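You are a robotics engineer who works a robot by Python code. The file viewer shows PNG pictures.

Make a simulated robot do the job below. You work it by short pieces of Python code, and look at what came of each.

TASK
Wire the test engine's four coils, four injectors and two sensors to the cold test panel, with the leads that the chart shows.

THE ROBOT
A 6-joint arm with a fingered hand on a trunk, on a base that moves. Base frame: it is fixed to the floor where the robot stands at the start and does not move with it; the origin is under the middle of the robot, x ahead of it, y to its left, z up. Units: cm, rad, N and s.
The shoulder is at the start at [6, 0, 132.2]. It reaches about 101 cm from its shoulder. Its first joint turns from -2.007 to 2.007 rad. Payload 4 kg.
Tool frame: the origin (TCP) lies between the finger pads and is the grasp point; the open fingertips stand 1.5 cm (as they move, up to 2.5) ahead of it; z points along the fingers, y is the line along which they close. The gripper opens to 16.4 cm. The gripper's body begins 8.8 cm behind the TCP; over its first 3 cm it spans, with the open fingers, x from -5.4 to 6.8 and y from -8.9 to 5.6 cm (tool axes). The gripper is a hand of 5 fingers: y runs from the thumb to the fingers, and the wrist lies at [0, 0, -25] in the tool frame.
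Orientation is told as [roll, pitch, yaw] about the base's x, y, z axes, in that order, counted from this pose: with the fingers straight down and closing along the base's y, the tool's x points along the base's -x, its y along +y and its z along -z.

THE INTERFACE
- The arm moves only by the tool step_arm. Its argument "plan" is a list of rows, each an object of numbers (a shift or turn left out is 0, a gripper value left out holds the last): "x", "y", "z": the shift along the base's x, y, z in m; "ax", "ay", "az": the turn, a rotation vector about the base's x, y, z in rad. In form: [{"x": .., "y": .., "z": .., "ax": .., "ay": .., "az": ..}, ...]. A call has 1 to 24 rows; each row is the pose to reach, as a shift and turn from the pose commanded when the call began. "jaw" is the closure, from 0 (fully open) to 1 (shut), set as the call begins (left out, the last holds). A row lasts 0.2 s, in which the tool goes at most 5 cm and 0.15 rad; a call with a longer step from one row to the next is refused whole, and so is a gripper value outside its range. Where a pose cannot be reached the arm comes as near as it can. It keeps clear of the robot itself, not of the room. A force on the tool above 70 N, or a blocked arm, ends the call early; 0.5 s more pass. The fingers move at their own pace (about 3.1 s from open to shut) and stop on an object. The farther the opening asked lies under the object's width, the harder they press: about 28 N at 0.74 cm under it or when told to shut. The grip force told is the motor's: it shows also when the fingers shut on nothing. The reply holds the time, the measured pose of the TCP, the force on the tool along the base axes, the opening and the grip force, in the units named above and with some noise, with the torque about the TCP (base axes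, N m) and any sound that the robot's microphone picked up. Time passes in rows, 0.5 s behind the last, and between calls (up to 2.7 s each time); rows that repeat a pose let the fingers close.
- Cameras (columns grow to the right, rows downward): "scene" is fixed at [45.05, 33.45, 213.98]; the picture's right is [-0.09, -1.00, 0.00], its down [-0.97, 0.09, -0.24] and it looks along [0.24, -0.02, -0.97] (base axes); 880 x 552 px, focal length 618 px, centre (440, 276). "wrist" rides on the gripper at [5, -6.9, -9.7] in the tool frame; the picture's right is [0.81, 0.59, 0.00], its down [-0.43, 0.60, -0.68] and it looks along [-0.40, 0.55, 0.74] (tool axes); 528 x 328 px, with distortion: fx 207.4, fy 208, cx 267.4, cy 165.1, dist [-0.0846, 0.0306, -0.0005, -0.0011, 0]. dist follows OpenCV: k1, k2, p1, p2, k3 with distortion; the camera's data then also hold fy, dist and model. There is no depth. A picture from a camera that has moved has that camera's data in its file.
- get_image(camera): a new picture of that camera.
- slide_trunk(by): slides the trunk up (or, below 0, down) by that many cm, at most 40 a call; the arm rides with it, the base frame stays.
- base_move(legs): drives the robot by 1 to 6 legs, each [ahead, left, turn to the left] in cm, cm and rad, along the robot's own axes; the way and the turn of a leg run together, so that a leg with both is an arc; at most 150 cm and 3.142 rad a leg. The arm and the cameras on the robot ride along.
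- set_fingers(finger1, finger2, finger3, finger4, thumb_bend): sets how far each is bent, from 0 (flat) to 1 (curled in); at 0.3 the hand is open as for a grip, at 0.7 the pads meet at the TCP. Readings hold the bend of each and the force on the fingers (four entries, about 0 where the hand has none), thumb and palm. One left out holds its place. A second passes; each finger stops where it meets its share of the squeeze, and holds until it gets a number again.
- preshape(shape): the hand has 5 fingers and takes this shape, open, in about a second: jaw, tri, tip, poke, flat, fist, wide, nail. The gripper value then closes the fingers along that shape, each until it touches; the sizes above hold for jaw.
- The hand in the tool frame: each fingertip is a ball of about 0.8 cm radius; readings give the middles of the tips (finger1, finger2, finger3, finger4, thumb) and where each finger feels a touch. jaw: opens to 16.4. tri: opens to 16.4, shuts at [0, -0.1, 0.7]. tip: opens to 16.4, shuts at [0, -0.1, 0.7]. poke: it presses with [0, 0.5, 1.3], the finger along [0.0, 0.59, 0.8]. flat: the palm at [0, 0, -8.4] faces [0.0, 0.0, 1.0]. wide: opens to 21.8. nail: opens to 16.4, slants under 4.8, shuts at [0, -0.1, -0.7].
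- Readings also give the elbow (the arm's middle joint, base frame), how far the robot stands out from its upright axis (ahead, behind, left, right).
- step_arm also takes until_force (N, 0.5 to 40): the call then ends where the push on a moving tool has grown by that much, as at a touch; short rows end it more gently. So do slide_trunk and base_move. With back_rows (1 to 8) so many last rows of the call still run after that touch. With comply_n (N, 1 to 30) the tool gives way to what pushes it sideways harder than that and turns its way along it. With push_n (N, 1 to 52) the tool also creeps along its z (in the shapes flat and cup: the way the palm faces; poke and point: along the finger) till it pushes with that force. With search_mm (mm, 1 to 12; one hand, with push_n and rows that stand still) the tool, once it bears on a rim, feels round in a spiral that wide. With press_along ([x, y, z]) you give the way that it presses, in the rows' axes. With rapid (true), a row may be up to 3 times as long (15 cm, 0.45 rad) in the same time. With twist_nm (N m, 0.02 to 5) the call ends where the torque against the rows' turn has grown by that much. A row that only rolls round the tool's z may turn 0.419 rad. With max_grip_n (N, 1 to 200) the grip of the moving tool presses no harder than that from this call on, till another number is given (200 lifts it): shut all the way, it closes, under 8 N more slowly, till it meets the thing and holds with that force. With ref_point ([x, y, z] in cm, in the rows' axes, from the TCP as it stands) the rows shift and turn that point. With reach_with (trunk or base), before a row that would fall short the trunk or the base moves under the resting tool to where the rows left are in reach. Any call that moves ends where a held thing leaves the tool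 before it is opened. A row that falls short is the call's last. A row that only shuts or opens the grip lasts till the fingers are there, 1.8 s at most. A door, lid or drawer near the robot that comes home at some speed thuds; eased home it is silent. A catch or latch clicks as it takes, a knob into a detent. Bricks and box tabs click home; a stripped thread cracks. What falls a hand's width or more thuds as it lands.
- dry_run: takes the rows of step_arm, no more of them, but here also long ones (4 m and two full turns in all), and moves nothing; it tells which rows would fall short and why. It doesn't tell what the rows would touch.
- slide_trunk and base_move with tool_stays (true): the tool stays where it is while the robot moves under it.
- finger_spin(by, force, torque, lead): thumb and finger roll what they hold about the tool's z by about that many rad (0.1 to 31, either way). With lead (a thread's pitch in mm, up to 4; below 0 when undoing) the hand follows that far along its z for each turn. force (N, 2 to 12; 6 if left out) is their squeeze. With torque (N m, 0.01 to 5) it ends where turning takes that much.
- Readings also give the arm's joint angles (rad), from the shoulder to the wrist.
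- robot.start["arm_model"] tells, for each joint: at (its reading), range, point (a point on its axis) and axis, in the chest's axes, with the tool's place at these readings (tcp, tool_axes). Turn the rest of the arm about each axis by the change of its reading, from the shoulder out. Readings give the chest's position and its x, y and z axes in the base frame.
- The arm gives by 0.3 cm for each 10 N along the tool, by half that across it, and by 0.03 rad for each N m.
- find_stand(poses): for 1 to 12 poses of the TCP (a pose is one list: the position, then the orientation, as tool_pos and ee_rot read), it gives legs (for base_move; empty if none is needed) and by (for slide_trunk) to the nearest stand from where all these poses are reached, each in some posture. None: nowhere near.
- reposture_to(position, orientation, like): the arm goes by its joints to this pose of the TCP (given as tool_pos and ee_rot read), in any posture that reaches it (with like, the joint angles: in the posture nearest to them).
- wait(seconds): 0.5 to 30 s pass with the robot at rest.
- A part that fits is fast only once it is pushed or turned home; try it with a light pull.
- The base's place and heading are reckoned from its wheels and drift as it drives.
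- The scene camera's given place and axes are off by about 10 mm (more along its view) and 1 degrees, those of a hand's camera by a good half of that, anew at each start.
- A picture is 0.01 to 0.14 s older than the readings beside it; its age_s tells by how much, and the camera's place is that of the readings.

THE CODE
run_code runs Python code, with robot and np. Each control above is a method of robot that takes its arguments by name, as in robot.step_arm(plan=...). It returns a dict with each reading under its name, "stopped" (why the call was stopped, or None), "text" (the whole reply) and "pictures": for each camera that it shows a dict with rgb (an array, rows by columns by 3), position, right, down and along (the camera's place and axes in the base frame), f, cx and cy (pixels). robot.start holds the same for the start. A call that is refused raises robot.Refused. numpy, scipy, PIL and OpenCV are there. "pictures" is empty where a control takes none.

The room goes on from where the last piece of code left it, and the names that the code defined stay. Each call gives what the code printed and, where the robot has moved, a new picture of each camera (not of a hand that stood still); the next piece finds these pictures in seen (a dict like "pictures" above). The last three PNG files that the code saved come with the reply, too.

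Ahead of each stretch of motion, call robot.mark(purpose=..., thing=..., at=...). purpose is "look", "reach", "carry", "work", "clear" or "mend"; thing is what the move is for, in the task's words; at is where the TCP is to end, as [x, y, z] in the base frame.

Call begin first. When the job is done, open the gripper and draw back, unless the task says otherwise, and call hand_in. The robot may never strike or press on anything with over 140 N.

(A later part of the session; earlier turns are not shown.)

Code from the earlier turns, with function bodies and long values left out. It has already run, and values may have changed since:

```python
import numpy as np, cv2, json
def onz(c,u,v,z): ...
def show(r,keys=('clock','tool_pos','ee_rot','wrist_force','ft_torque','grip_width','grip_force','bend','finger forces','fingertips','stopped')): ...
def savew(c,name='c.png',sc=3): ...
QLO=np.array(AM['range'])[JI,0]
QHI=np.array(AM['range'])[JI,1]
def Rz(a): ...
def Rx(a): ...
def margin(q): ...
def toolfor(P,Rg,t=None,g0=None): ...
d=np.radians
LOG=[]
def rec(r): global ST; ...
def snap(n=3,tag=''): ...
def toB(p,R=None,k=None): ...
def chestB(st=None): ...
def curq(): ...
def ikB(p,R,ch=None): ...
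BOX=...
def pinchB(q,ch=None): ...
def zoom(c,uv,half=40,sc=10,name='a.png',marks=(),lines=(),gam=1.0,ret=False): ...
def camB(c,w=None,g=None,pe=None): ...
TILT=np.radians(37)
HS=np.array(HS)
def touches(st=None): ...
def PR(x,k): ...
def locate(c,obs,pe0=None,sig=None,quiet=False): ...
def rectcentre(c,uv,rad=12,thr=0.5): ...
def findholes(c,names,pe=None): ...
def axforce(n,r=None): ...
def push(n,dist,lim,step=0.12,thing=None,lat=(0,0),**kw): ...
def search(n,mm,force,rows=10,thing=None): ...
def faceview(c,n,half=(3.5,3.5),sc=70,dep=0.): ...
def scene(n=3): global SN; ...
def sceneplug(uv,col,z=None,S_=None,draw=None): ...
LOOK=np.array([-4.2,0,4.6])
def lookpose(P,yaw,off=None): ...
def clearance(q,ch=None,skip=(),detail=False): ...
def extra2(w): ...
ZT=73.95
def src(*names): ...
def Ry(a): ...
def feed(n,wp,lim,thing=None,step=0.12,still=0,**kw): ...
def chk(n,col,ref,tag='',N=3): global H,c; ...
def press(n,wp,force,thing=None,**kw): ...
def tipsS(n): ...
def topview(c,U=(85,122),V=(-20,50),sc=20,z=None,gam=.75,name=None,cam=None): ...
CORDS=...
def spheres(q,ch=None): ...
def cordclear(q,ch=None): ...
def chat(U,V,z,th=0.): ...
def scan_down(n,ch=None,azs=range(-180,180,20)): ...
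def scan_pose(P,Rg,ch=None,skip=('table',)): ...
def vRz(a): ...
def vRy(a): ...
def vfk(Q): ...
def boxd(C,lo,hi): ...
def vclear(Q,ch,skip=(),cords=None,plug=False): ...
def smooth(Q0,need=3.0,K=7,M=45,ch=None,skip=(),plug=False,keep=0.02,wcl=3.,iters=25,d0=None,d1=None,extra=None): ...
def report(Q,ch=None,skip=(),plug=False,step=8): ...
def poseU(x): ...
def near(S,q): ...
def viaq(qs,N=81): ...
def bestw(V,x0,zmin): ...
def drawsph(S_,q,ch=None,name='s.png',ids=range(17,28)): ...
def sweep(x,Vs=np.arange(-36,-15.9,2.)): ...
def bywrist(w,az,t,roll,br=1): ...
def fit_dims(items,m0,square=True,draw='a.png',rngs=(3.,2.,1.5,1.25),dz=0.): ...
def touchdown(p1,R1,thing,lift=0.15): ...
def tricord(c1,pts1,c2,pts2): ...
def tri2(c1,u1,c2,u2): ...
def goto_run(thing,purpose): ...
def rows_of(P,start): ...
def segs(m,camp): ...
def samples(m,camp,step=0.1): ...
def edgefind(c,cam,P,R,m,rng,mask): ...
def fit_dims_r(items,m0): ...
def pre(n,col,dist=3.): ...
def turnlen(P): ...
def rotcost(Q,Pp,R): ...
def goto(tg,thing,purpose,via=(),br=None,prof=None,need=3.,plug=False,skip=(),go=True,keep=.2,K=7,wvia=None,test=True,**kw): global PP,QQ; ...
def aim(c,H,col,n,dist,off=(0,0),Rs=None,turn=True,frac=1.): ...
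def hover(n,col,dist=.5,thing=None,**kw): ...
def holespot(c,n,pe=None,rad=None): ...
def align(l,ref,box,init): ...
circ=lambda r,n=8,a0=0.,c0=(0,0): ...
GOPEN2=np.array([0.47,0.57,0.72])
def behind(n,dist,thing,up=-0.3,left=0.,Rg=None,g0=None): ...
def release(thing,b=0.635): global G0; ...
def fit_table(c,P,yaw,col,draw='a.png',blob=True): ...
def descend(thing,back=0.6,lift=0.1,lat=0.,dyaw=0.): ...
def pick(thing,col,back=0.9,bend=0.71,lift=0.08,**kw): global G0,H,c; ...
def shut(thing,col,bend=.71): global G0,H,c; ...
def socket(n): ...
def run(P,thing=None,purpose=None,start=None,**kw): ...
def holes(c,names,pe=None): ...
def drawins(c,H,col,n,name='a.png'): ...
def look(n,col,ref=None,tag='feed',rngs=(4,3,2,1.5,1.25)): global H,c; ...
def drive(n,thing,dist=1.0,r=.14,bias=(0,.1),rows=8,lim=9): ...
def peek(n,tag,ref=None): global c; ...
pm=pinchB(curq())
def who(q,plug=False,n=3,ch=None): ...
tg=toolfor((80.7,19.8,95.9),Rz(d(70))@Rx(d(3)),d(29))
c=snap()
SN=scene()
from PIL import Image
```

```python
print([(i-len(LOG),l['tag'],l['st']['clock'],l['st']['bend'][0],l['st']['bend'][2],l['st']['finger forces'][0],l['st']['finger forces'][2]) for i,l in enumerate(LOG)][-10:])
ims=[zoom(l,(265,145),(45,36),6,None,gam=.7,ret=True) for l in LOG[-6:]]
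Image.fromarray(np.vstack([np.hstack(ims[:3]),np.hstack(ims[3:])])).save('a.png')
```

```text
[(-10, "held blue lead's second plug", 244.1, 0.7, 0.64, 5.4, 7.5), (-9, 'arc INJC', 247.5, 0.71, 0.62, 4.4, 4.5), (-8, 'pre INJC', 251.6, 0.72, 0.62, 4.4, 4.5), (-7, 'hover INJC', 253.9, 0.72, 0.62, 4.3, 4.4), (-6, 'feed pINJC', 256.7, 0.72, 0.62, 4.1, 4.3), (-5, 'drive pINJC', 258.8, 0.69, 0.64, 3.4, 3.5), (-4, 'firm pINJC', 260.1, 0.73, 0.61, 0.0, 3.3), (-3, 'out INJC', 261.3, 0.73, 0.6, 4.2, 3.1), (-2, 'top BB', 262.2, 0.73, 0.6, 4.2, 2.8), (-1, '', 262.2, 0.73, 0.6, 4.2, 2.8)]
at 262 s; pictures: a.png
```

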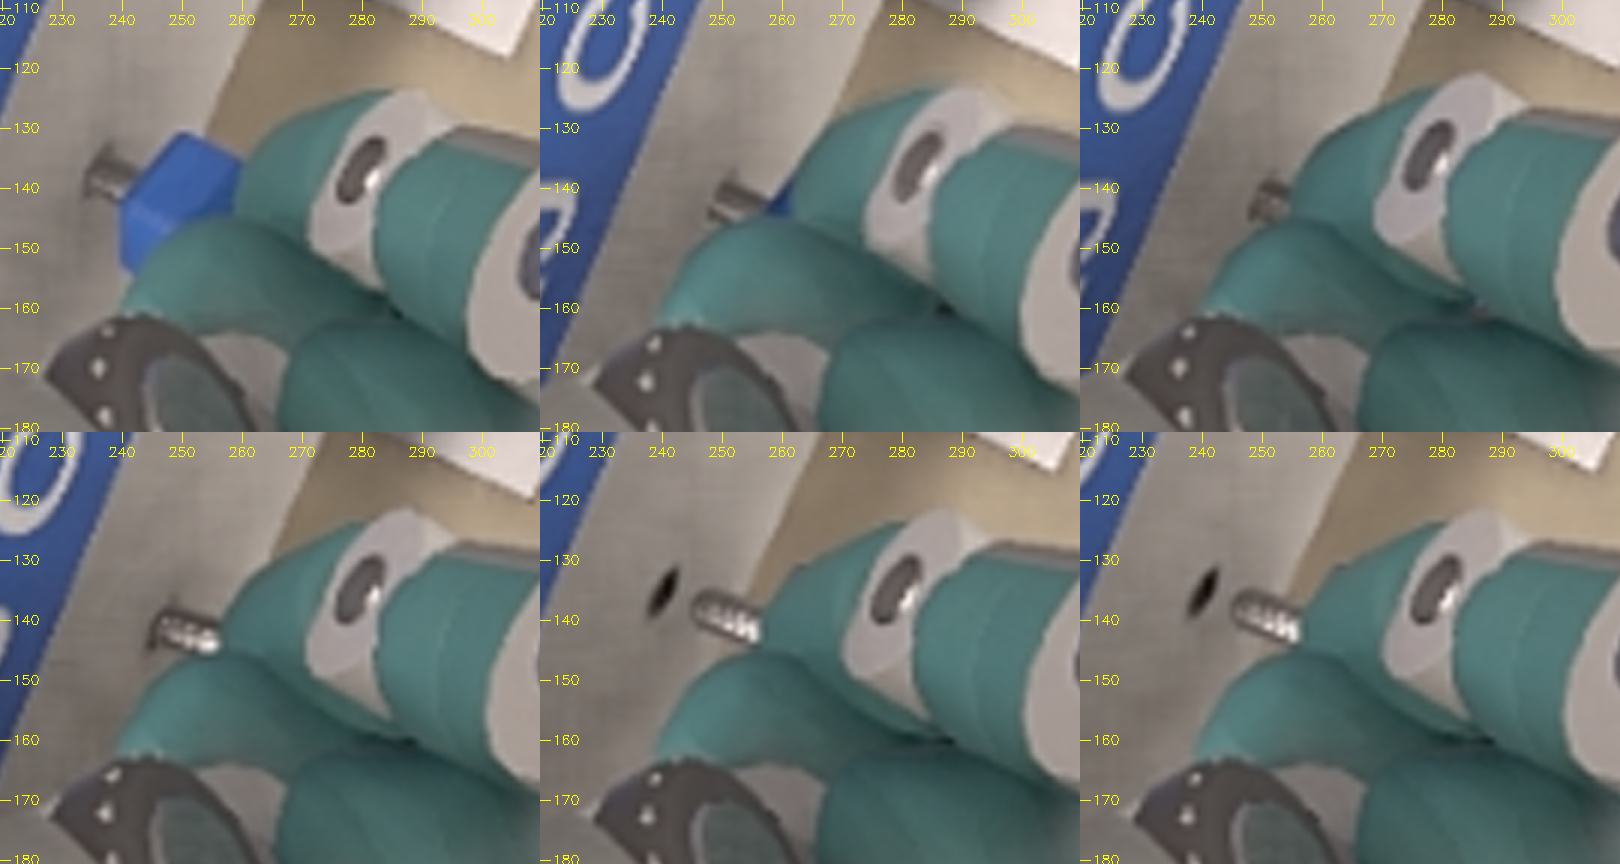

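```python
pm=pinchB(curq());print(pm)
tg=toolfor((80.7,19.8,95.9),Rz(d(70))@Rx(d(3)),d(29))
r=goto(tg,"blue lead's second plug","mend",via=[pm+[-3,0,.3],(86,5,106),(81,15,100)],br=0,prof=[(.12,.01),(.85,.95)],plug=True,vmax=2.5,wmax=.09,need=2.5)
print(ST['text'].split('\n')[-1])
```

```text
[ 94.68  -3.97 105.32]
min clear -0.02 at 0 (sphere 27), margin 0.69, min|j6| 0.00, rows 11
[95, -4, 105]:-0.0 [92, -4, 106]:1.4 [89, -1, 106]:4.2 [87, 3, 106]:5.8 [85, 7, 105]:5.0 [83, 11, 104]:5.0 [81, 14, 101]:3.1 [81, 17, 98]:2.6 [81, 20, 96]:1.3
[-0.58  1.03  1.6   1.99 -0.68  2.15] -> [-0.67  1.19  1.57  1.71  0.29  1.59] turn [1.35, 1.34]
17 rows; every row is in reach
!! stopped stopped in row 2: the held thing left the tool; the commanded pose is now the measured one err 28.94
at [-0.58  1.02  1.6   1.98 -0.68  2.15] off [ 13.4  -23.75   9.71] fingers 3.6 2.8 []
stopped in row 2: the held thing left the tool; the commanded pose is now the measured one
at 263 s; pictures: scene, wrist
```

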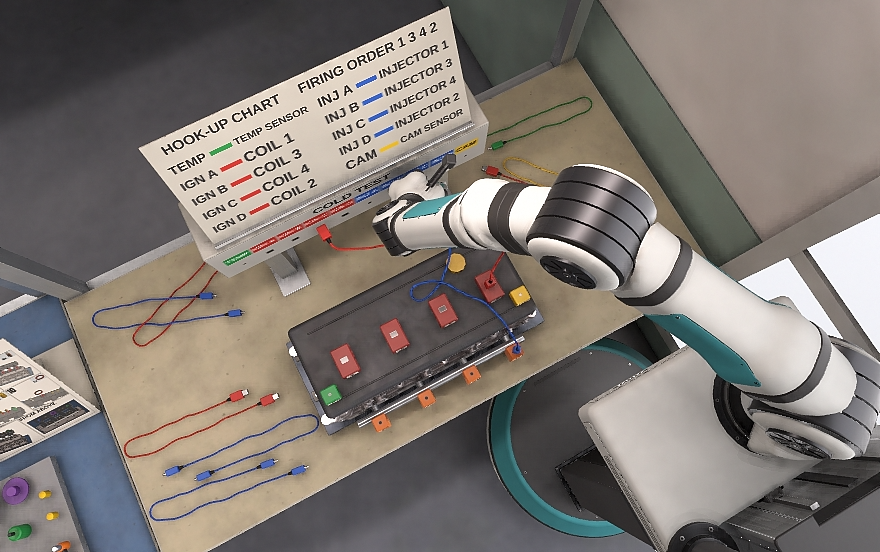

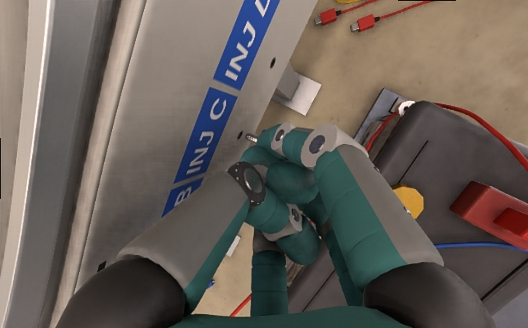

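```python
for l in LOG[-12:]:
    t=touches(l['st']);T=np.array(l['st']['fingertips'])
    if t[0] is not None and t[2] is not None: print(l['tag'][:14],round(np.linalg.norm(np.array(t[0])-t[2]),2),round(np.linalg.norm(T[0]-T[2]),2),l['st']['grip_force'],l['st']['grip_width'])
robot.mark(purpose="mend",thing="blue lead's second plug",at=[float(v) for v in ST['tool_pos']])
r=rec(robot.set_fingers(finger3=0.72));print(r['bend'],r['finger forces'],r['touch'] if 'touch' in r else '',r['stopped'],r['grip_force'])
c=snap(3,'refirm');zoom(c,(265,145),(45,36),10,'a.png',gam=.7)
```

```text
home i4 0.93 1.87 4.7 4.91
held blue lead 1.55 2.64 5.7 4.92
arc INJC 1.4 2.65 4.7 4.75
pre INJC 1.36 2.65 4.8 4.75
hover INJC 1.35 2.62 4.4 4.66
feed pINJC 1.46 2.8 4.3 4.66
drive pINJC 1.24 2.61 4.0 5.0
out INJC 1.55 2.64 2.9 4.49
top BB 1.78 2.64 3.8 4.49
 1.78 2.64 3.8 4.49
[0.73, 0.81, 0.58, 0.92, 1.0] [0.1, 0.0, 0.0, 0.0, 0.0, 0.0]  None 0.0
at 265 s; pictures: scene, wrist, a.png
```

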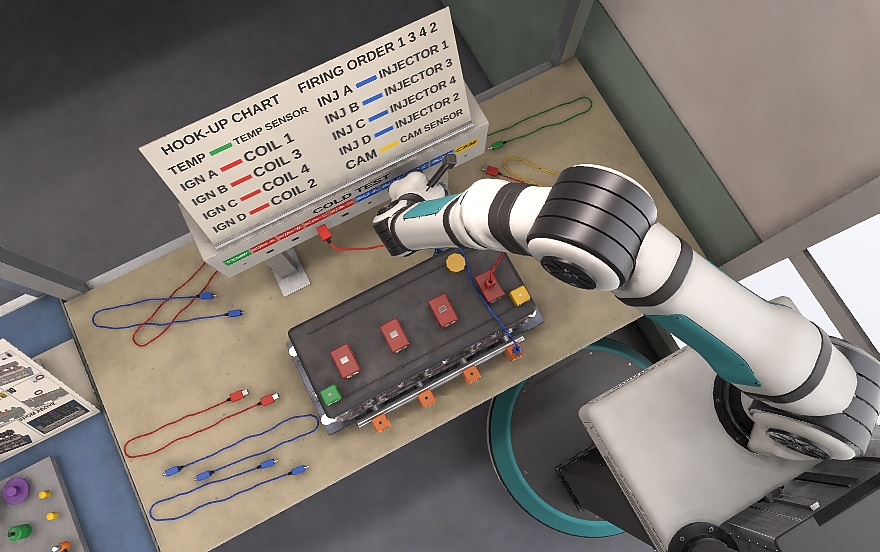

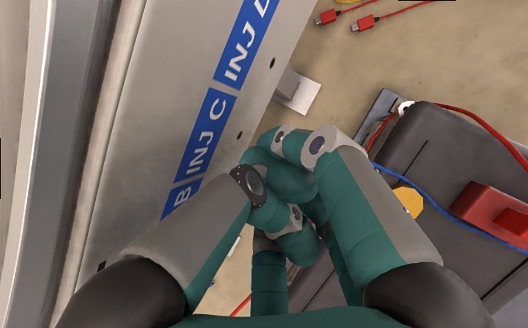

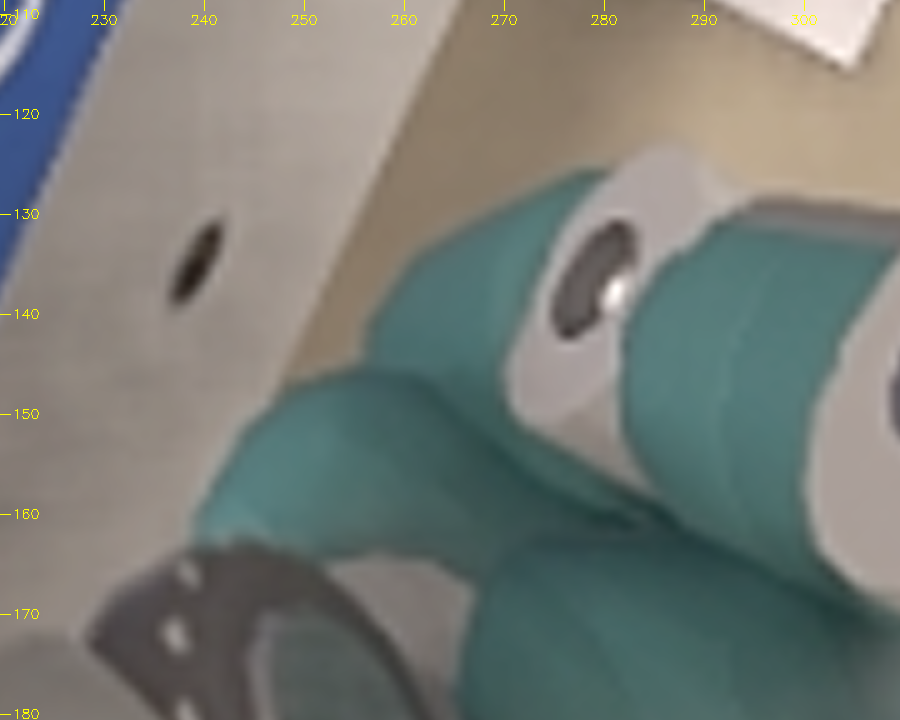

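```python
print(ST['text'])
SN=scene()
zoom(SN,(450,265),(90,70),6,'a.png',gam=.8)
savew(c,'w.png') if False else Image.fromarray((255*(c['rgb']/255.)**.7).astype(np.uint8)).resize((1584,984),Image.LANCZOS).save('w.png')
```

```text
clock: 264.0
tool_pos: [88.97, 32.0, 106.43]
ee_rot: [-0.635, 0.085, 1.368]
wrist_force: [0.0, -0.4, -0.4]
mean force: [0.18, 0.15, 0.09]
ft_torque: [0.0, 0.0, 0.05]
grip_width: 4.43
grip_force: 0.0
shape: fingers
bend: [0.73, 0.81, 0.58, 0.92, 1.0]
finger forces: [0.1, 0.0, 0.0, 0.0, 0.0, 0.0]
fingertips: [[0.21, -0.02, 0.26], [-0.54, -0.72, -1.06], [-1.45, 1.75, 1.52], [1.74, 0.18, -3.1], [0.01, 3.15, -4.84]]
joint angles: [-0.579, 1.025, 0.0, 1.604, 1.983, -0.677, 2.149]
elbow: [61.67, 16.93, 160.01]
trunk travel left (down, up): [-97.9, 1.1]
robot x, y, heading: [38.01, -12.25, 0.4]
stands out: [66.4, 33.3, 36.1, 30.8]
chest position: [38.42, -11.66, 144.96]
chest axes: [[0.9214, 0.3886, -0.0017], [-0.3886, 0.9214, -0.0021], [0.0008, 0.0026, 1.0]]
at 265 s; pictures: a.png, w.png
```

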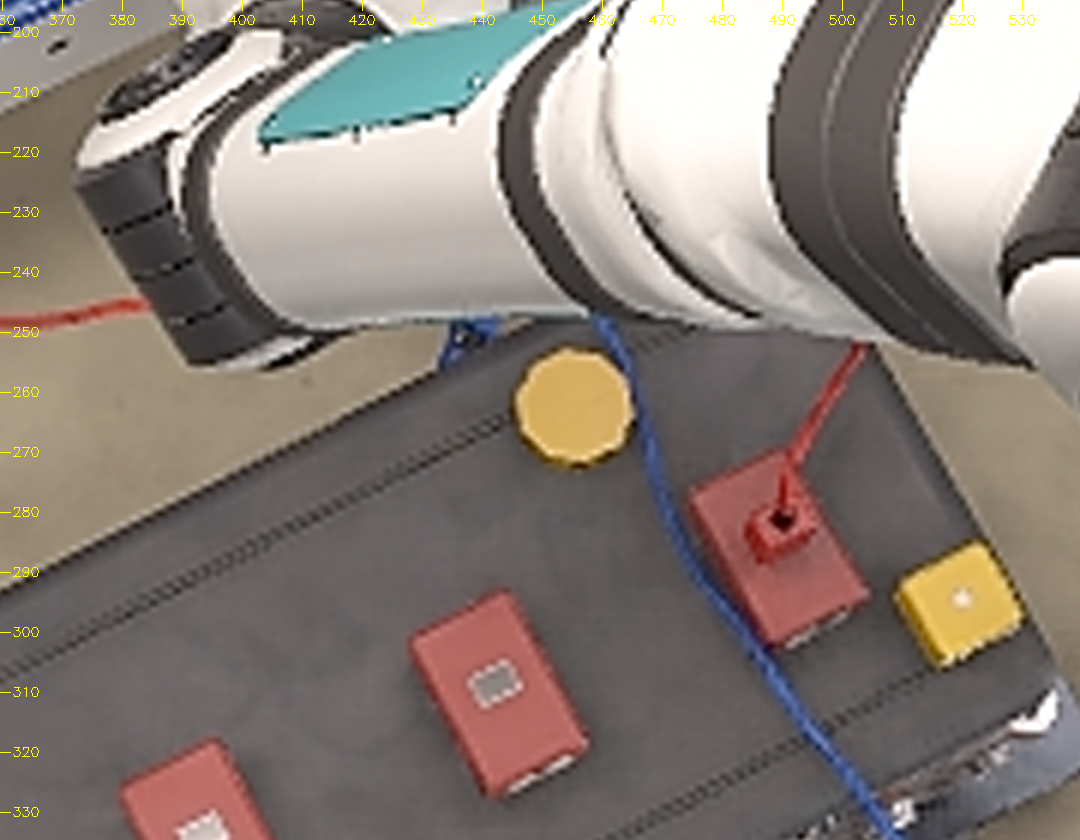

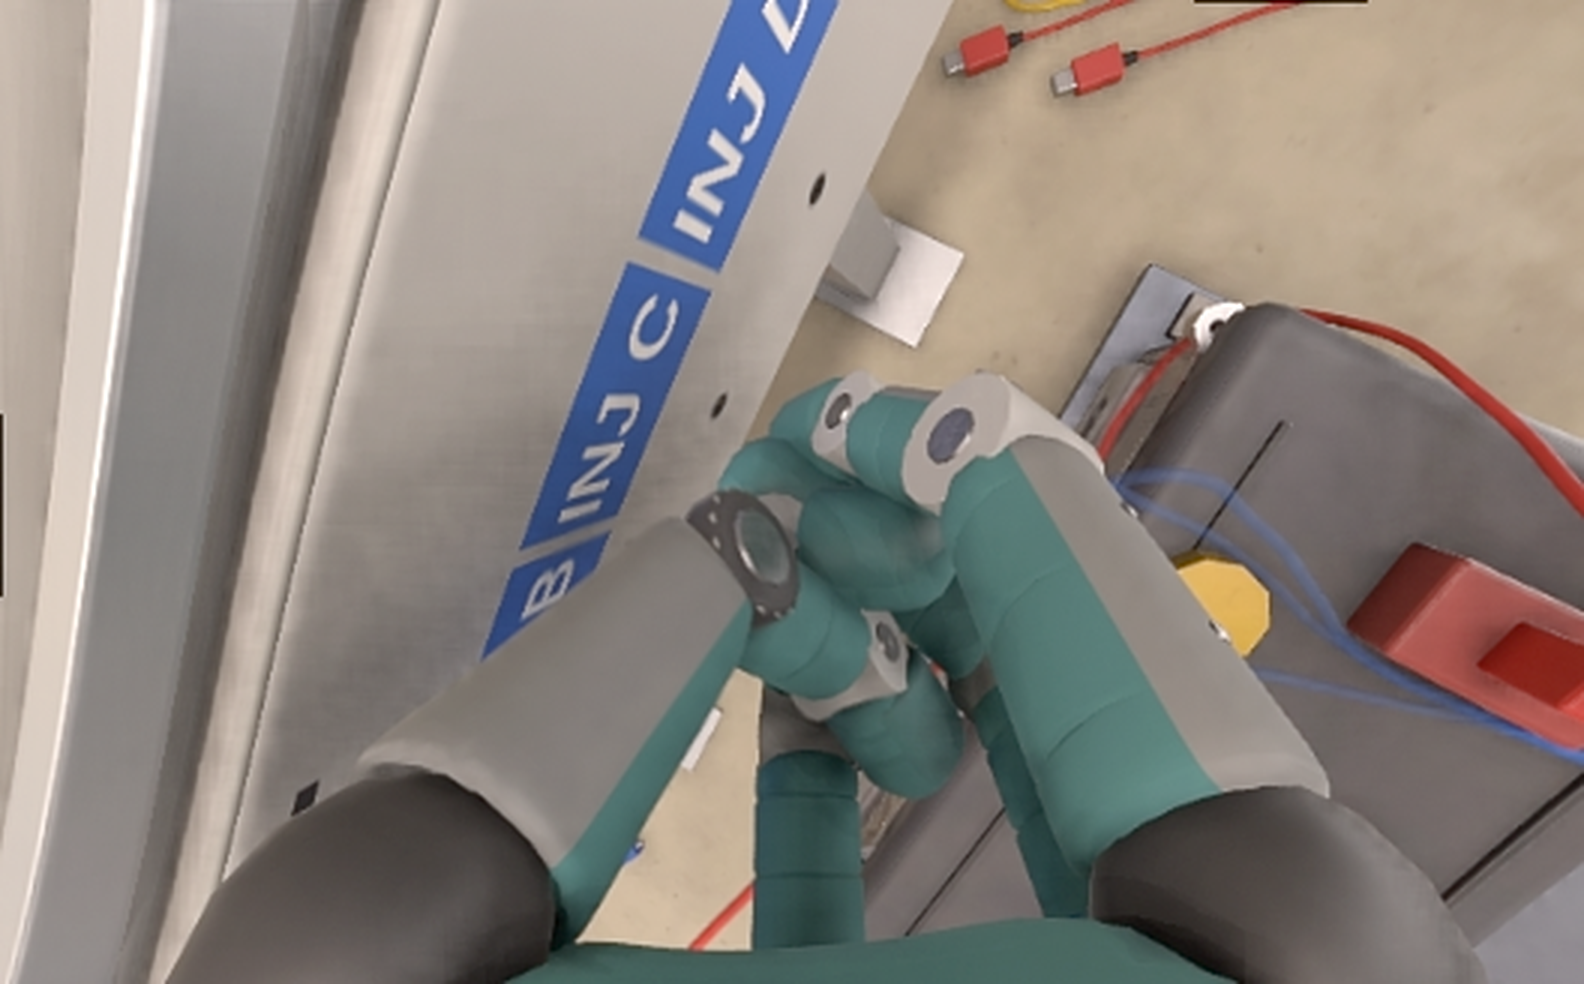

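```python
print(onz(SN,438,249,ZT+.7),onz(SN,434,255,ZT+.3),onz(SN,460,248,93.5))
print({k:np.round(v,1).tolist() for k,v in CORDS.items()})
print({k:np.round(BOX[k],1).tolist() for k in['engine','plate','panel','legR','legL','footR','oil','clampR','clampR2','poster','chart0']})
print(HS.round(1).tolist())
print([(l['tag'],np.round(l['st']['joint angles'],2).tolist(),np.round(toB(np.array(l['st']['tool_pos']),np.eye(3),k=l['stand'])[0],1).tolist()) for l in LOG if 'blue' in l['tag'] or 'BB' in l['tag']])
print(LOOK,TILT,np.degrees(TILT))
```

```text
[90.95 -5.16 74.65] [90.18 -3.68 74.25] [84.19 -6.82 93.5 ]
{'R1': [[74.2, -7.9, 96.5], [74.3, -8.0, 101.5], [76.0, -10.0, 103.0], [80.0, -16.0, 94.0], [84.0, -16.2, 89.0], [85.8, -15.5, 88.0], [88.3, -4.0, 92.0], [90.5, 11.0, 101.0], [91.5, 15.5, 104.3], [93.5, 16.5, 105.0]], 'B4': [[60.9, -7.9, 85.2], [61.0, -8.0, 91.0], [63.0, -7.5, 95.0], [68.0, -7.0, 95.5]]}
{'engine': [[65.8, -15.5, 70.0], [85.2, 32.3, 93.3]], 'plate': [[64.0, -18.9, 70.0], [87.2, 36.3, 75.8]], 'panel': [[97.5, -18.9, 101.2], [108.0, 36.2, 114.0]], 'legR': [[101.5, -13.6, 70.0], [107.0, -9.4, 101.0]], 'legL': [[101.5, 26.7, 70.0], [107.0, 30.9, 101.0]], 'footR': [[97.5, -15.0, 70.0], [111.8, -7.7, 74.6]], 'oil': [[79.3, -6.6, 92.0], [83.8, -2.1, 95.4]], 'clampR': [[80.3, -18.3, 70.0], [83.6, -15.0, 77.8]], 'clampR2': [[67.5, -18.3, 70.0], [71.0, -15.0, 77.8]], 'poster': [[90, 79, 70], [115, 130, 115]], 'chart0': [[99.0, -17.0, 113.7], [101.5, 34.0, 116.2]]}
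[[2.3, -0.7, 0.7, 1.0], [3.7, -1.2, -1.2, 0.9], [5.4, -1.8, -4.2, 1.1], [4.8, -1.5, -6.5, 1.1], [-1.4, 1.9, 0.7, 1.0], [-2.3, 3.2, -1.2, 0.9], [-3.4, 4.6, -4.2, 1.1], [-2.9, 4.0, -6.5, 1.1], [0.0, -2.9, -4.3, 1.1], [0.0, -3.6, -6.5, 1.1], [-0.4, -0.6, -0.9, 0.8], [0.8, 1.1, -1.5, 0.9], [2.3, 3.2, -4.1, 1.0], [2.5, 3.4, -6.5, 1.1], [-0.4, -0.1, -2.4, 0.9], [-3.1, -1.0, -4.2, 1.0], [-3.6, -1.2, -6.5, 1.1], [0.0, -3.6, -10.6, 2.2], [3.4, -1.1, -10.6, 2.2], [2.1, 2.9, -10.6, 2.2], [-2.1, 2.9, -10.6, 2.2], [-3.4, -1.1, -10.6, 2.2], [0.0, 0.0, -12.0, 4.5], [5.6, -7.6, -10.7, 1.9], [3.7, -5.1, -12.3, 1.3], [0.0, 0.0, -18.0, 3.9], [0.0, 0.0, -25.0, 4.9]]
[("held blue lead's first plug", [0.11, 1.71, 0.0, 1.38, -0.82, 0.67, 0.57], [66.8, -40.3, 76.0]), ('look BB', [0.26, 1.58, 0.0, 1.69, 2.38, 0.74, 0.47], [82.5, -25.3, 80.2]), ("held blue lead's second plug", [0.17, 1.7, 0.0, 1.52, 2.42, 0.7, 0.54], [84.5, -22.5, 75.9]), ('top BB', [-0.58, 1.03, 0.0, 1.6, 1.99, -0.68, 2.15], [95.0, -4.2, 106.4])]
[-4.2  0.   4.6] 0.6457718232379019 37.0
at 265 s; pictures: none, as the robot has not moved
```

```python
CORDS['B4']=np.array([[60.9,-7.9,85.2],[61,-8,91],[63,-7.5,95],[68,-6,95],[74,-5,94],[84,-6.8,94],[88,-6,92]])
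G0=GOPEN2.copy()
ch=chestB()
for yaw in range(-180,180,20):
    out=[]
    for t in(0,15,37,50):
        for roll in(0,-20,20):
            for q in ikB(*toolfor((91,-5,ZT+1.1),Rz(d(yaw))@Rx(d(roll)),d(t)),ch):
                if margin(q)>.05:
                    cl=vclear(q,ch,('table','B4'))[0].min();cl2=vclear(q,ch,('table','B4','R1'))[0].min()
                    if cl2>0: out.append((t,roll,round(cl,1),round(cl2,1),round(margin(q),2),int(q[4]<0)))
    print(yaw,[tuple(float(v) for v in o) for o in sorted(out,key=lambda o:-o[3])[:4]])
```

```text
-180 []
-160 []
-140 []
-120 []
-100 []
-80 []
-60 []
-40 [(0.0, 0.0, -0.1, 0.5, 0.76, 0.0)]
-20 [(0.0, 0.0, -0.1, 0.9, 0.75, 0.0)]
0 [(0.0, 0.0, -0.2, 0.7, 0.74, 0.0), (0.0, 20.0, 0.7, 0.7, 0.46, 1.0)]
20 [(0.0, 0.0, -0.3, 0.9, 0.51, 0.0)]
40 [(15.0, 20.0, 0.3, 0.3, 0.44, 0.0), (15.0, 20.0, 0.3, 0.3, 0.58, 1.0), (0.0, 0.0, -0.5, 0.1, 0.17, 0.0)]
60 []
80 []
100 []
120 []
140 []
160 []
at 265 s; pictures: none, as the robot has not moved
```

```python
for z in(102,92,86):
  for t in(0,15,30):
    for yaw in(-20,0,20):
        S=ikB(*toolfor((88.5,-6,z),Rz(d(yaw)),d(t)),ch)
        print(z,t,yaw,[(q.round(2).tolist(),round(float(vclear(q,ch,('table','B4','R1'))[0].min()),1)) for q in S if margin(q)>.05])
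```

```text
102 0 -20 [([-0.35, 1.0, 1.62, 0.0, 0.52, -1.8], 2.7)]
102 0 0 [([-0.35, 1.0, 1.62, 0.0, 0.52, -2.15], 3.2)]
102 0 20 [([-0.36, 1.0, 1.61, 0.0, 0.52, -2.49], 0.7)]
102 15 -20 [([-0.43, 0.94, 1.79, -0.7, 0.29, -1.05], 5.4), ([-0.43, 0.94, 1.79, 2.44, -0.29, 2.09], 5.4)]
102 15 0 [([-0.4, 0.92, 1.83, -0.63, 0.18, -1.48], 6.0), ([-0.4, 0.92, 1.83, 2.51, -0.18, 1.66], 6.0)]
102 15 20 [([-0.36, 0.92, 1.85, -0.05, 0.11, -2.44], 3.6)]
102 30 -20 [([-0.53, 0.95, 1.9, -1.7, 0.4, 0.03], 6.8)]
102 30 0 [([-0.46, 0.92, 1.98, -2.37, 0.33, 0.31], 7.1), ([-0.46, 0.92, 1.98, 0.77, -0.33, -2.83], 7.1)]
102 30 20 [([-0.36, 0.91, 2.02, 0.04, -0.32, -2.53], 6.5)]
92 0 -20 [([-0.35, 1.24, 1.46, 0.0, 0.44, -1.8], 0.8)]
92 0 0 [([-0.35, 1.24, 1.46, 0.0, 0.44, -2.15], 1.0)]
92 0 20 [([-0.36, 1.24, 1.45, 0.0, 0.44, -2.49], 0.7)]
92 15 -20 [([-0.43, 1.19, 1.63, -0.97, 0.23, -0.77], -0.2), ([-0.43, 1.19, 1.63, 2.17, -0.23, 2.37], -0.2)]
92 15 0 [([-0.4, 1.18, 1.67, -1.17, 0.11, -0.94], -0.5), ([-0.4, 1.18, 1.67, 1.97, -0.11, 2.2], -0.5)]
92 15 20 [([-0.36, 1.18, 1.69, -0.43, 0.01, -2.06], 0.1), ([-0.36, 1.18, 1.69, 2.71, -0.01, 1.08], 0.1)]
92 30 -20 [([-0.53, 1.22, 1.72, -1.9, 0.43, 0.25], -1.2), ([-0.53, 1.22, 1.72, 1.24, -0.43, -2.89], -1.2)]
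92 30 0 [([-0.46, 1.2, 1.81, -2.53, 0.41, 0.48], -1.5), ([-0.46, 1.2, 1.81, 0.61, -0.41, -2.67], -1.5)]
92 30 20 [([-0.36, 1.19, 1.84, 0.03, -0.41, -2.52], -0.7)]
86 0 -20 [([-0.35, 1.4, 1.33, 0.0, 0.41, -1.8], -1.0)]
86 0 0 [([-0.35, 1.4, 1.32, 0.0, 0.42, -2.15], -1.2)]
86 0 20 [([-0.36, 1.4, 1.32, 0.0, 0.42, -2.49], -1.1)]
86 15 -20 [([-0.43, 1.35, 1.5, -1.08, 0.21, -0.66], -2.3), ([-0.43, 1.35, 1.5, 2.06, -0.21, 2.48], -2.3)]
86 15 0 [([-0.4, 1.34, 1.54, -1.43, 0.1, -0.68], -2.3), ([-0.4, 1.34, 1.54, 1.71, -0.1, 2.46], -2.3)]
86 15 20 [([-0.36, 1.34, 1.56, 0.3, -0.02, -2.78], -2.3)]
86 30 -20 [([-0.53, 1.38, 1.58, -1.95, 0.43, 0.3], -3.9), ([-0.53, 1.38, 1.58, 1.19, -0.43, -2.84], -3.9)]
86 30 0 [([-0.46, 1.36, 1.67, -2.56, 0.43, 0.51], -3.9), ([-0.46, 1.36, 1.67, 0.58, -0.43, -2.63], -3.9)]
86 30 20 [([-0.36, 1.36, 1.7, 0.03, -0.44, -2.52], -3.9)]
at 265 s; pictures: none, as the robot has not moved
```

```python
print(QLO,QHI)
pm=pinchB(curq())
tg=toolfor((88.5,-5.5,101.5),Rz(d(-5))@Rx(d(-3)),d(10))
print([q.round(2) for q in ikB(*tg)])
goto(tg,"blue lead's cord","mend",via=[pm+[-2.5,0,0]],br=1,prof=[(.25,.05)],vmax=2.5,wmax=.11,need=2.,test=False)
```

```text
[-1.95 -0.31  0.03 -2.86 -1.41 -3.  ] [1.95 2.71 2.57 2.86 1.41 3.  ]
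[array([-0.42,  0.97,  1.72, -0.4 ,  0.34, -1.63]), array([-0.42,  0.97,  1.72,  2.75, -0.34,  1.51])]
min clear 1.23 at 0 (sphere 15), margin 0.12, min|j6| 0.34, rows 5
[94, -5, 106]:1.2 [93, -5, 106]:1.6 [93, -5, 106]:2.2 [92, -5, 106]:2.8 [91, -5, 105]:3.4 [90, -5, 105]:3.9 [90, -5, 104]:4.3 [89, -5, 103]:4.8 [88, -5, 102]:4.9
[-0.58  1.02  1.6   1.98 -0.68  2.15] -> [-0.42  0.97  1.72  2.75 -0.34  1.51] turn [0.5, 0.5]
at 265 s; pictures: none, as the robot has not moved
```

```python
tg=toolfor((88.5,-5.5,101.5),Rz(d(-5))@Rx(d(-5)),d(11))
release("blue lead's cord",0.62)
c1=snap(3,'fallen 1')
goto(tg,"blue lead's cord","mend",via=[pm+[-2.5,0,0]],br=1,prof=[(.25,.05)],vmax=2.5,wmax=.11,need=2.)
c=snap(4,'fallen 2');SN=scene()
Image.fromarray((255*(c['rgb']/255.)**.7).astype(np.uint8)).resize((1584,984),Image.LANCZOS).save('w.png')
```

```text
fingers [0.1, 0.1, 0.1, 0.0, 0.1, 0.1] []
min clear 1.23 at 0 (sphere 15), margin 0.22, min|j6| 0.37, rows 5
[94, -5, 106]:1.2 [93, -5, 106]:1.6 [93, -5, 106]:2.2 [92, -5, 106]:2.8 [91, -5, 105]:3.3 [90, -5, 105]:3.8 [90, -5, 104]:4.3 [89, -5, 103]:4.7 [88, -5, 101]:5.0
[-0.58  1.02  1.6   1.98 -0.68  2.15] -> [-0.44  0.97  1.72  2.64 -0.37  1.62] turn [0.46, 0.46]
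6 rows; every row is in reach
at [-0.44  0.97  1.73  2.64 -0.36  1.63] off [-0.14 -0.17 -0.06] fingers 0.0 0.0 []
at 268 s; pictures: scene, wrist, w.png
```

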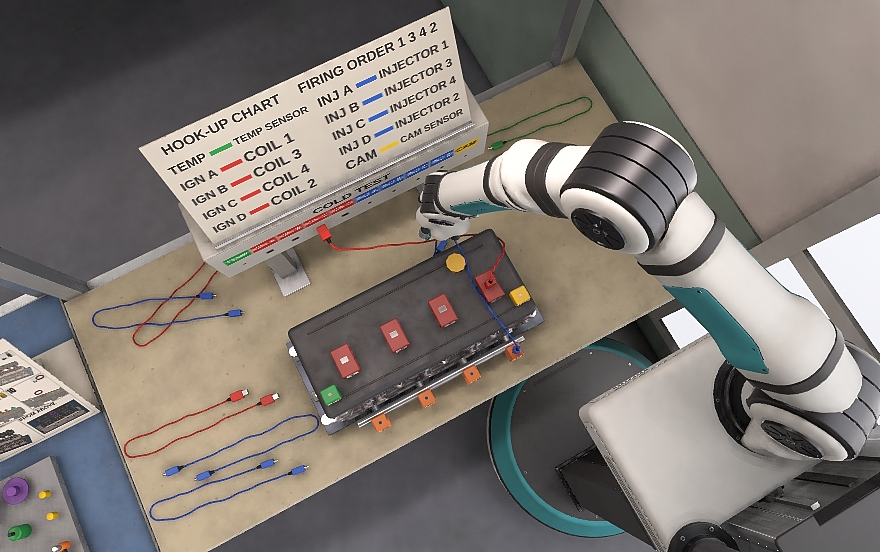

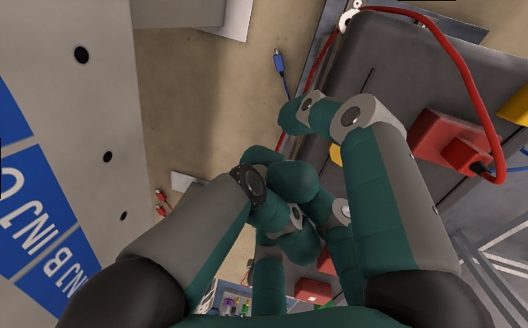

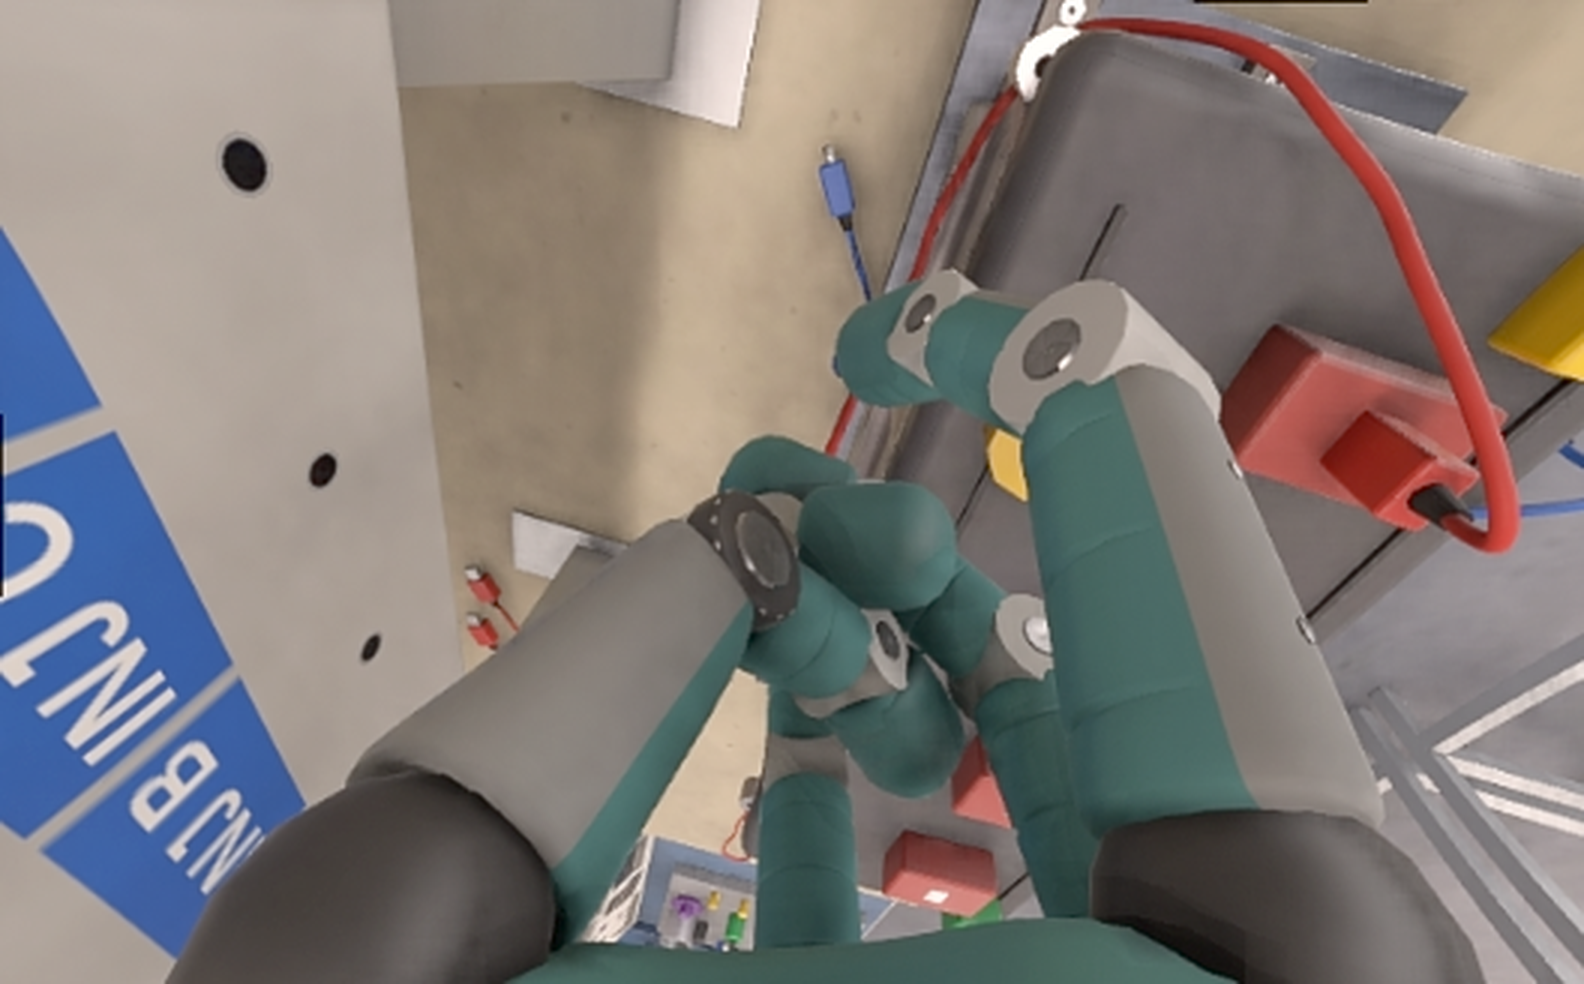

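```python
locate(c,holes(c,['pINJC','pINJB']))
cam=camB(c,pe=c['pe']);P=onz(cam,279,62,ZT+.8);Pb=onz(cam,289,98,ZT+.3);print(P,Pb)
PLUG,PYAW=fit_table(c,P,np.arctan2(*(P-Pb)[[1,0]]),'b',blob=False)
zoom(SN,(440,245),(50,35),12,'s.png',gam=.7)
topview(c,U=(78,104),V=(-22,12),sc=30,name='t.png');
```

```text
pINJC [107.2 156.4] pred [105.9 155.2] area 78.75
pINJB [123.2 215.5] pred [122.3 215.2] area 37.1875
pose error [ 0.   -0.11  0.05] [ 0.03 -0.01  0.01] res [-0.  -0.1  0.   0.1]
[91.33 -6.45 74.75] [87.86 -0.9  74.25]
table fit [91.46 -6.26] yaw -64.6 n 136 med 0.24
at 268 s; pictures: a.png, s.png, t.png
```

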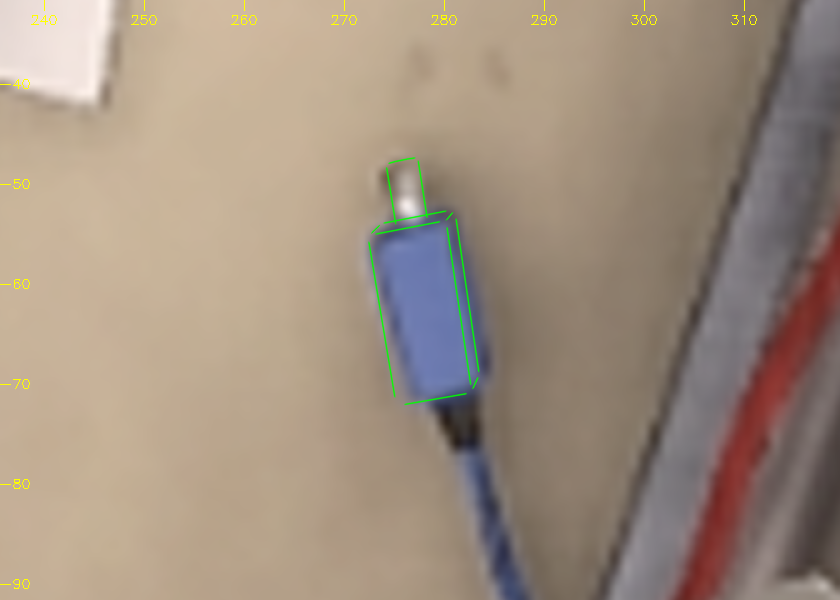

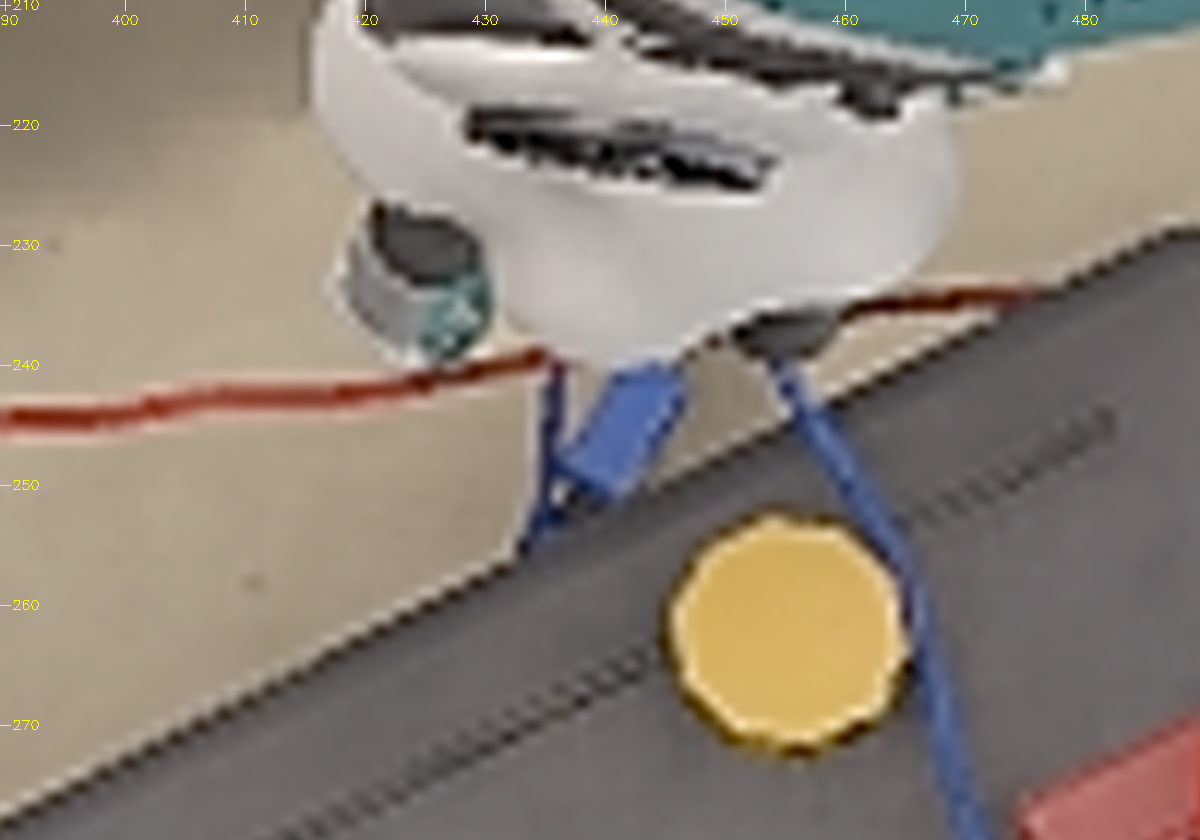

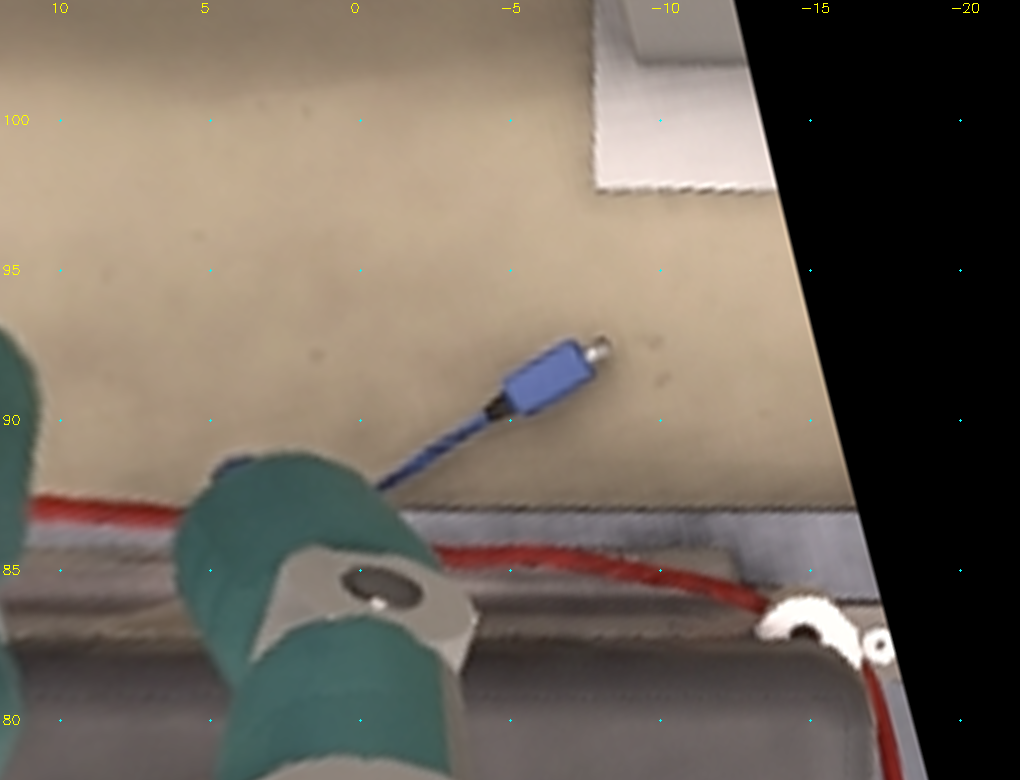

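```python
locate(c1,holes(c1,['pINJC','pINJD']))
zoom(c1,(430,200),(100,75),6,'a.png',gam=.7)
zoom(SN,(478,290),(55,65),8,'s.png',gam=.7)
```

```text
pINJC [239.2 135. ] pred [240.  133.4] area 22.9375
pINJD [272.   62.7] pred [273.   60.7] area 28.3125
pose error [-0.02 -0.13  0.02] [-0.01 -0.    0.  ] res [ 0.  0. -0. -0.]
at 268 s; pictures: a.png, s.png
```

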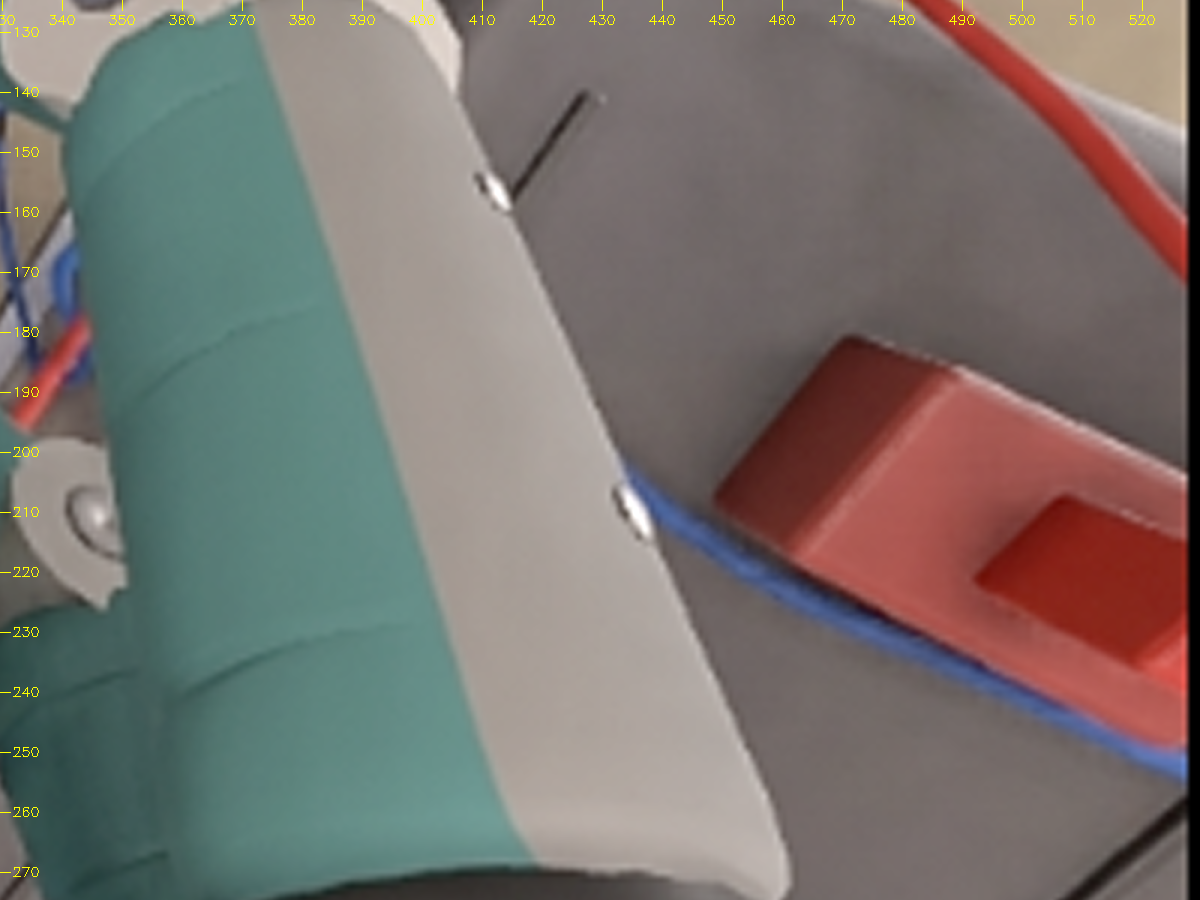

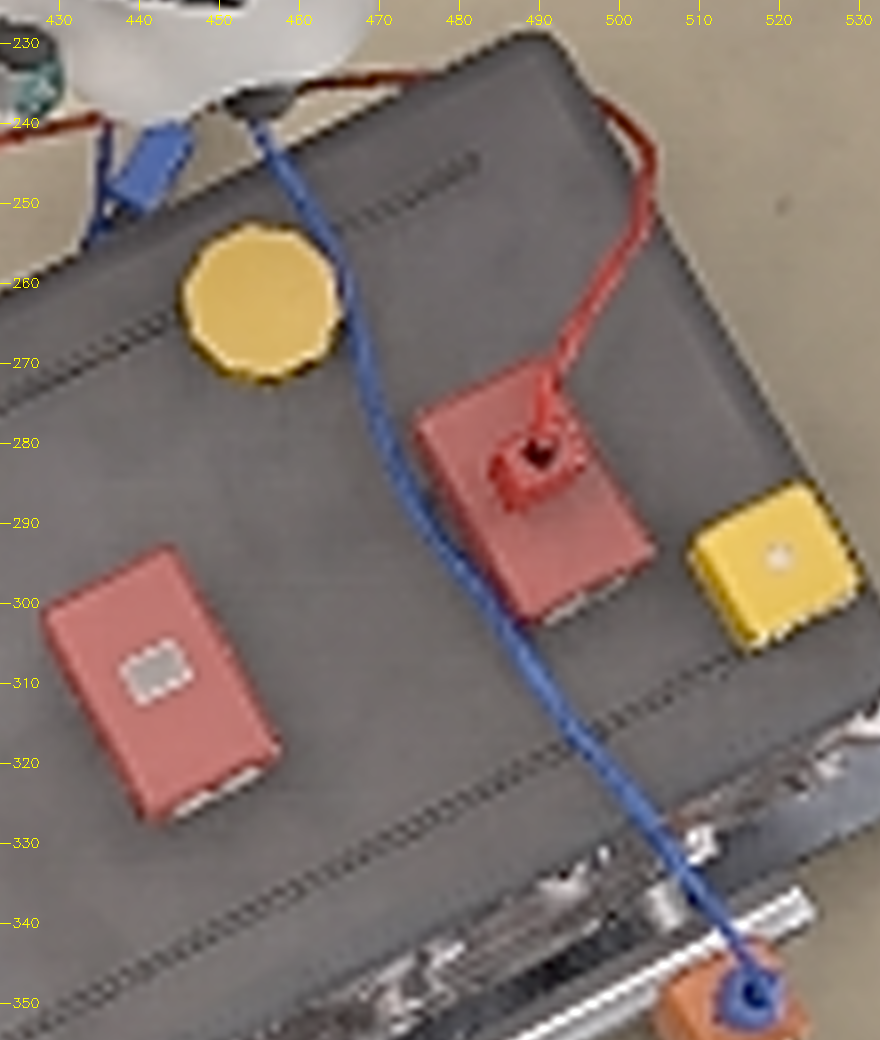

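```python
zoom(c1,(335,165),(45,50),10,'a.png',gam=.7)
zoom(c,(310,130),(60,50),9,'b.png',gam=.7)
cam1=camB(c1,pe=c1['pe'])
tricord(cam1,[(440,208),(470,227),(510,246)],SN,[(457,245),(464,258),(467,268),(470,281),(477,293),(487,306),(495,317)])
print('R1');tricord(cam,[(337,32),(320,55),(309,80),(306,92),(283,137),(277,150)],SN,[(480,233.5),(475,234),(460,235),(434,239),(420,242),(400,244),(380,245),(360,246)])
```

```text
(440, 208) [76.2 -5.5 91.7] 0.0 3.4
(470, 227) [73.8 -5.4 93.7] 0.01 4.1
(510, 246) [70.9 -5.7 94.8] 0.0 4.9
R1
(337, 32) [ 85.9 -12.8  89.7] 0.12 0.0
(320, 55) [ 86.8 -10.6  90.1] 0.04 1.5
(309, 80) [87.1 -8.4 91.8] 0.01 2.0
(306, 92) [87.1 -7.5 92.9] 0.06 2.2
(283, 137) [87.9 -3.3 94.8] 0.03 2.9
(277, 150) [88.1 -1.9 95.3] 0.0 3.2
at 268 s; pictures: a.png, b.png
```

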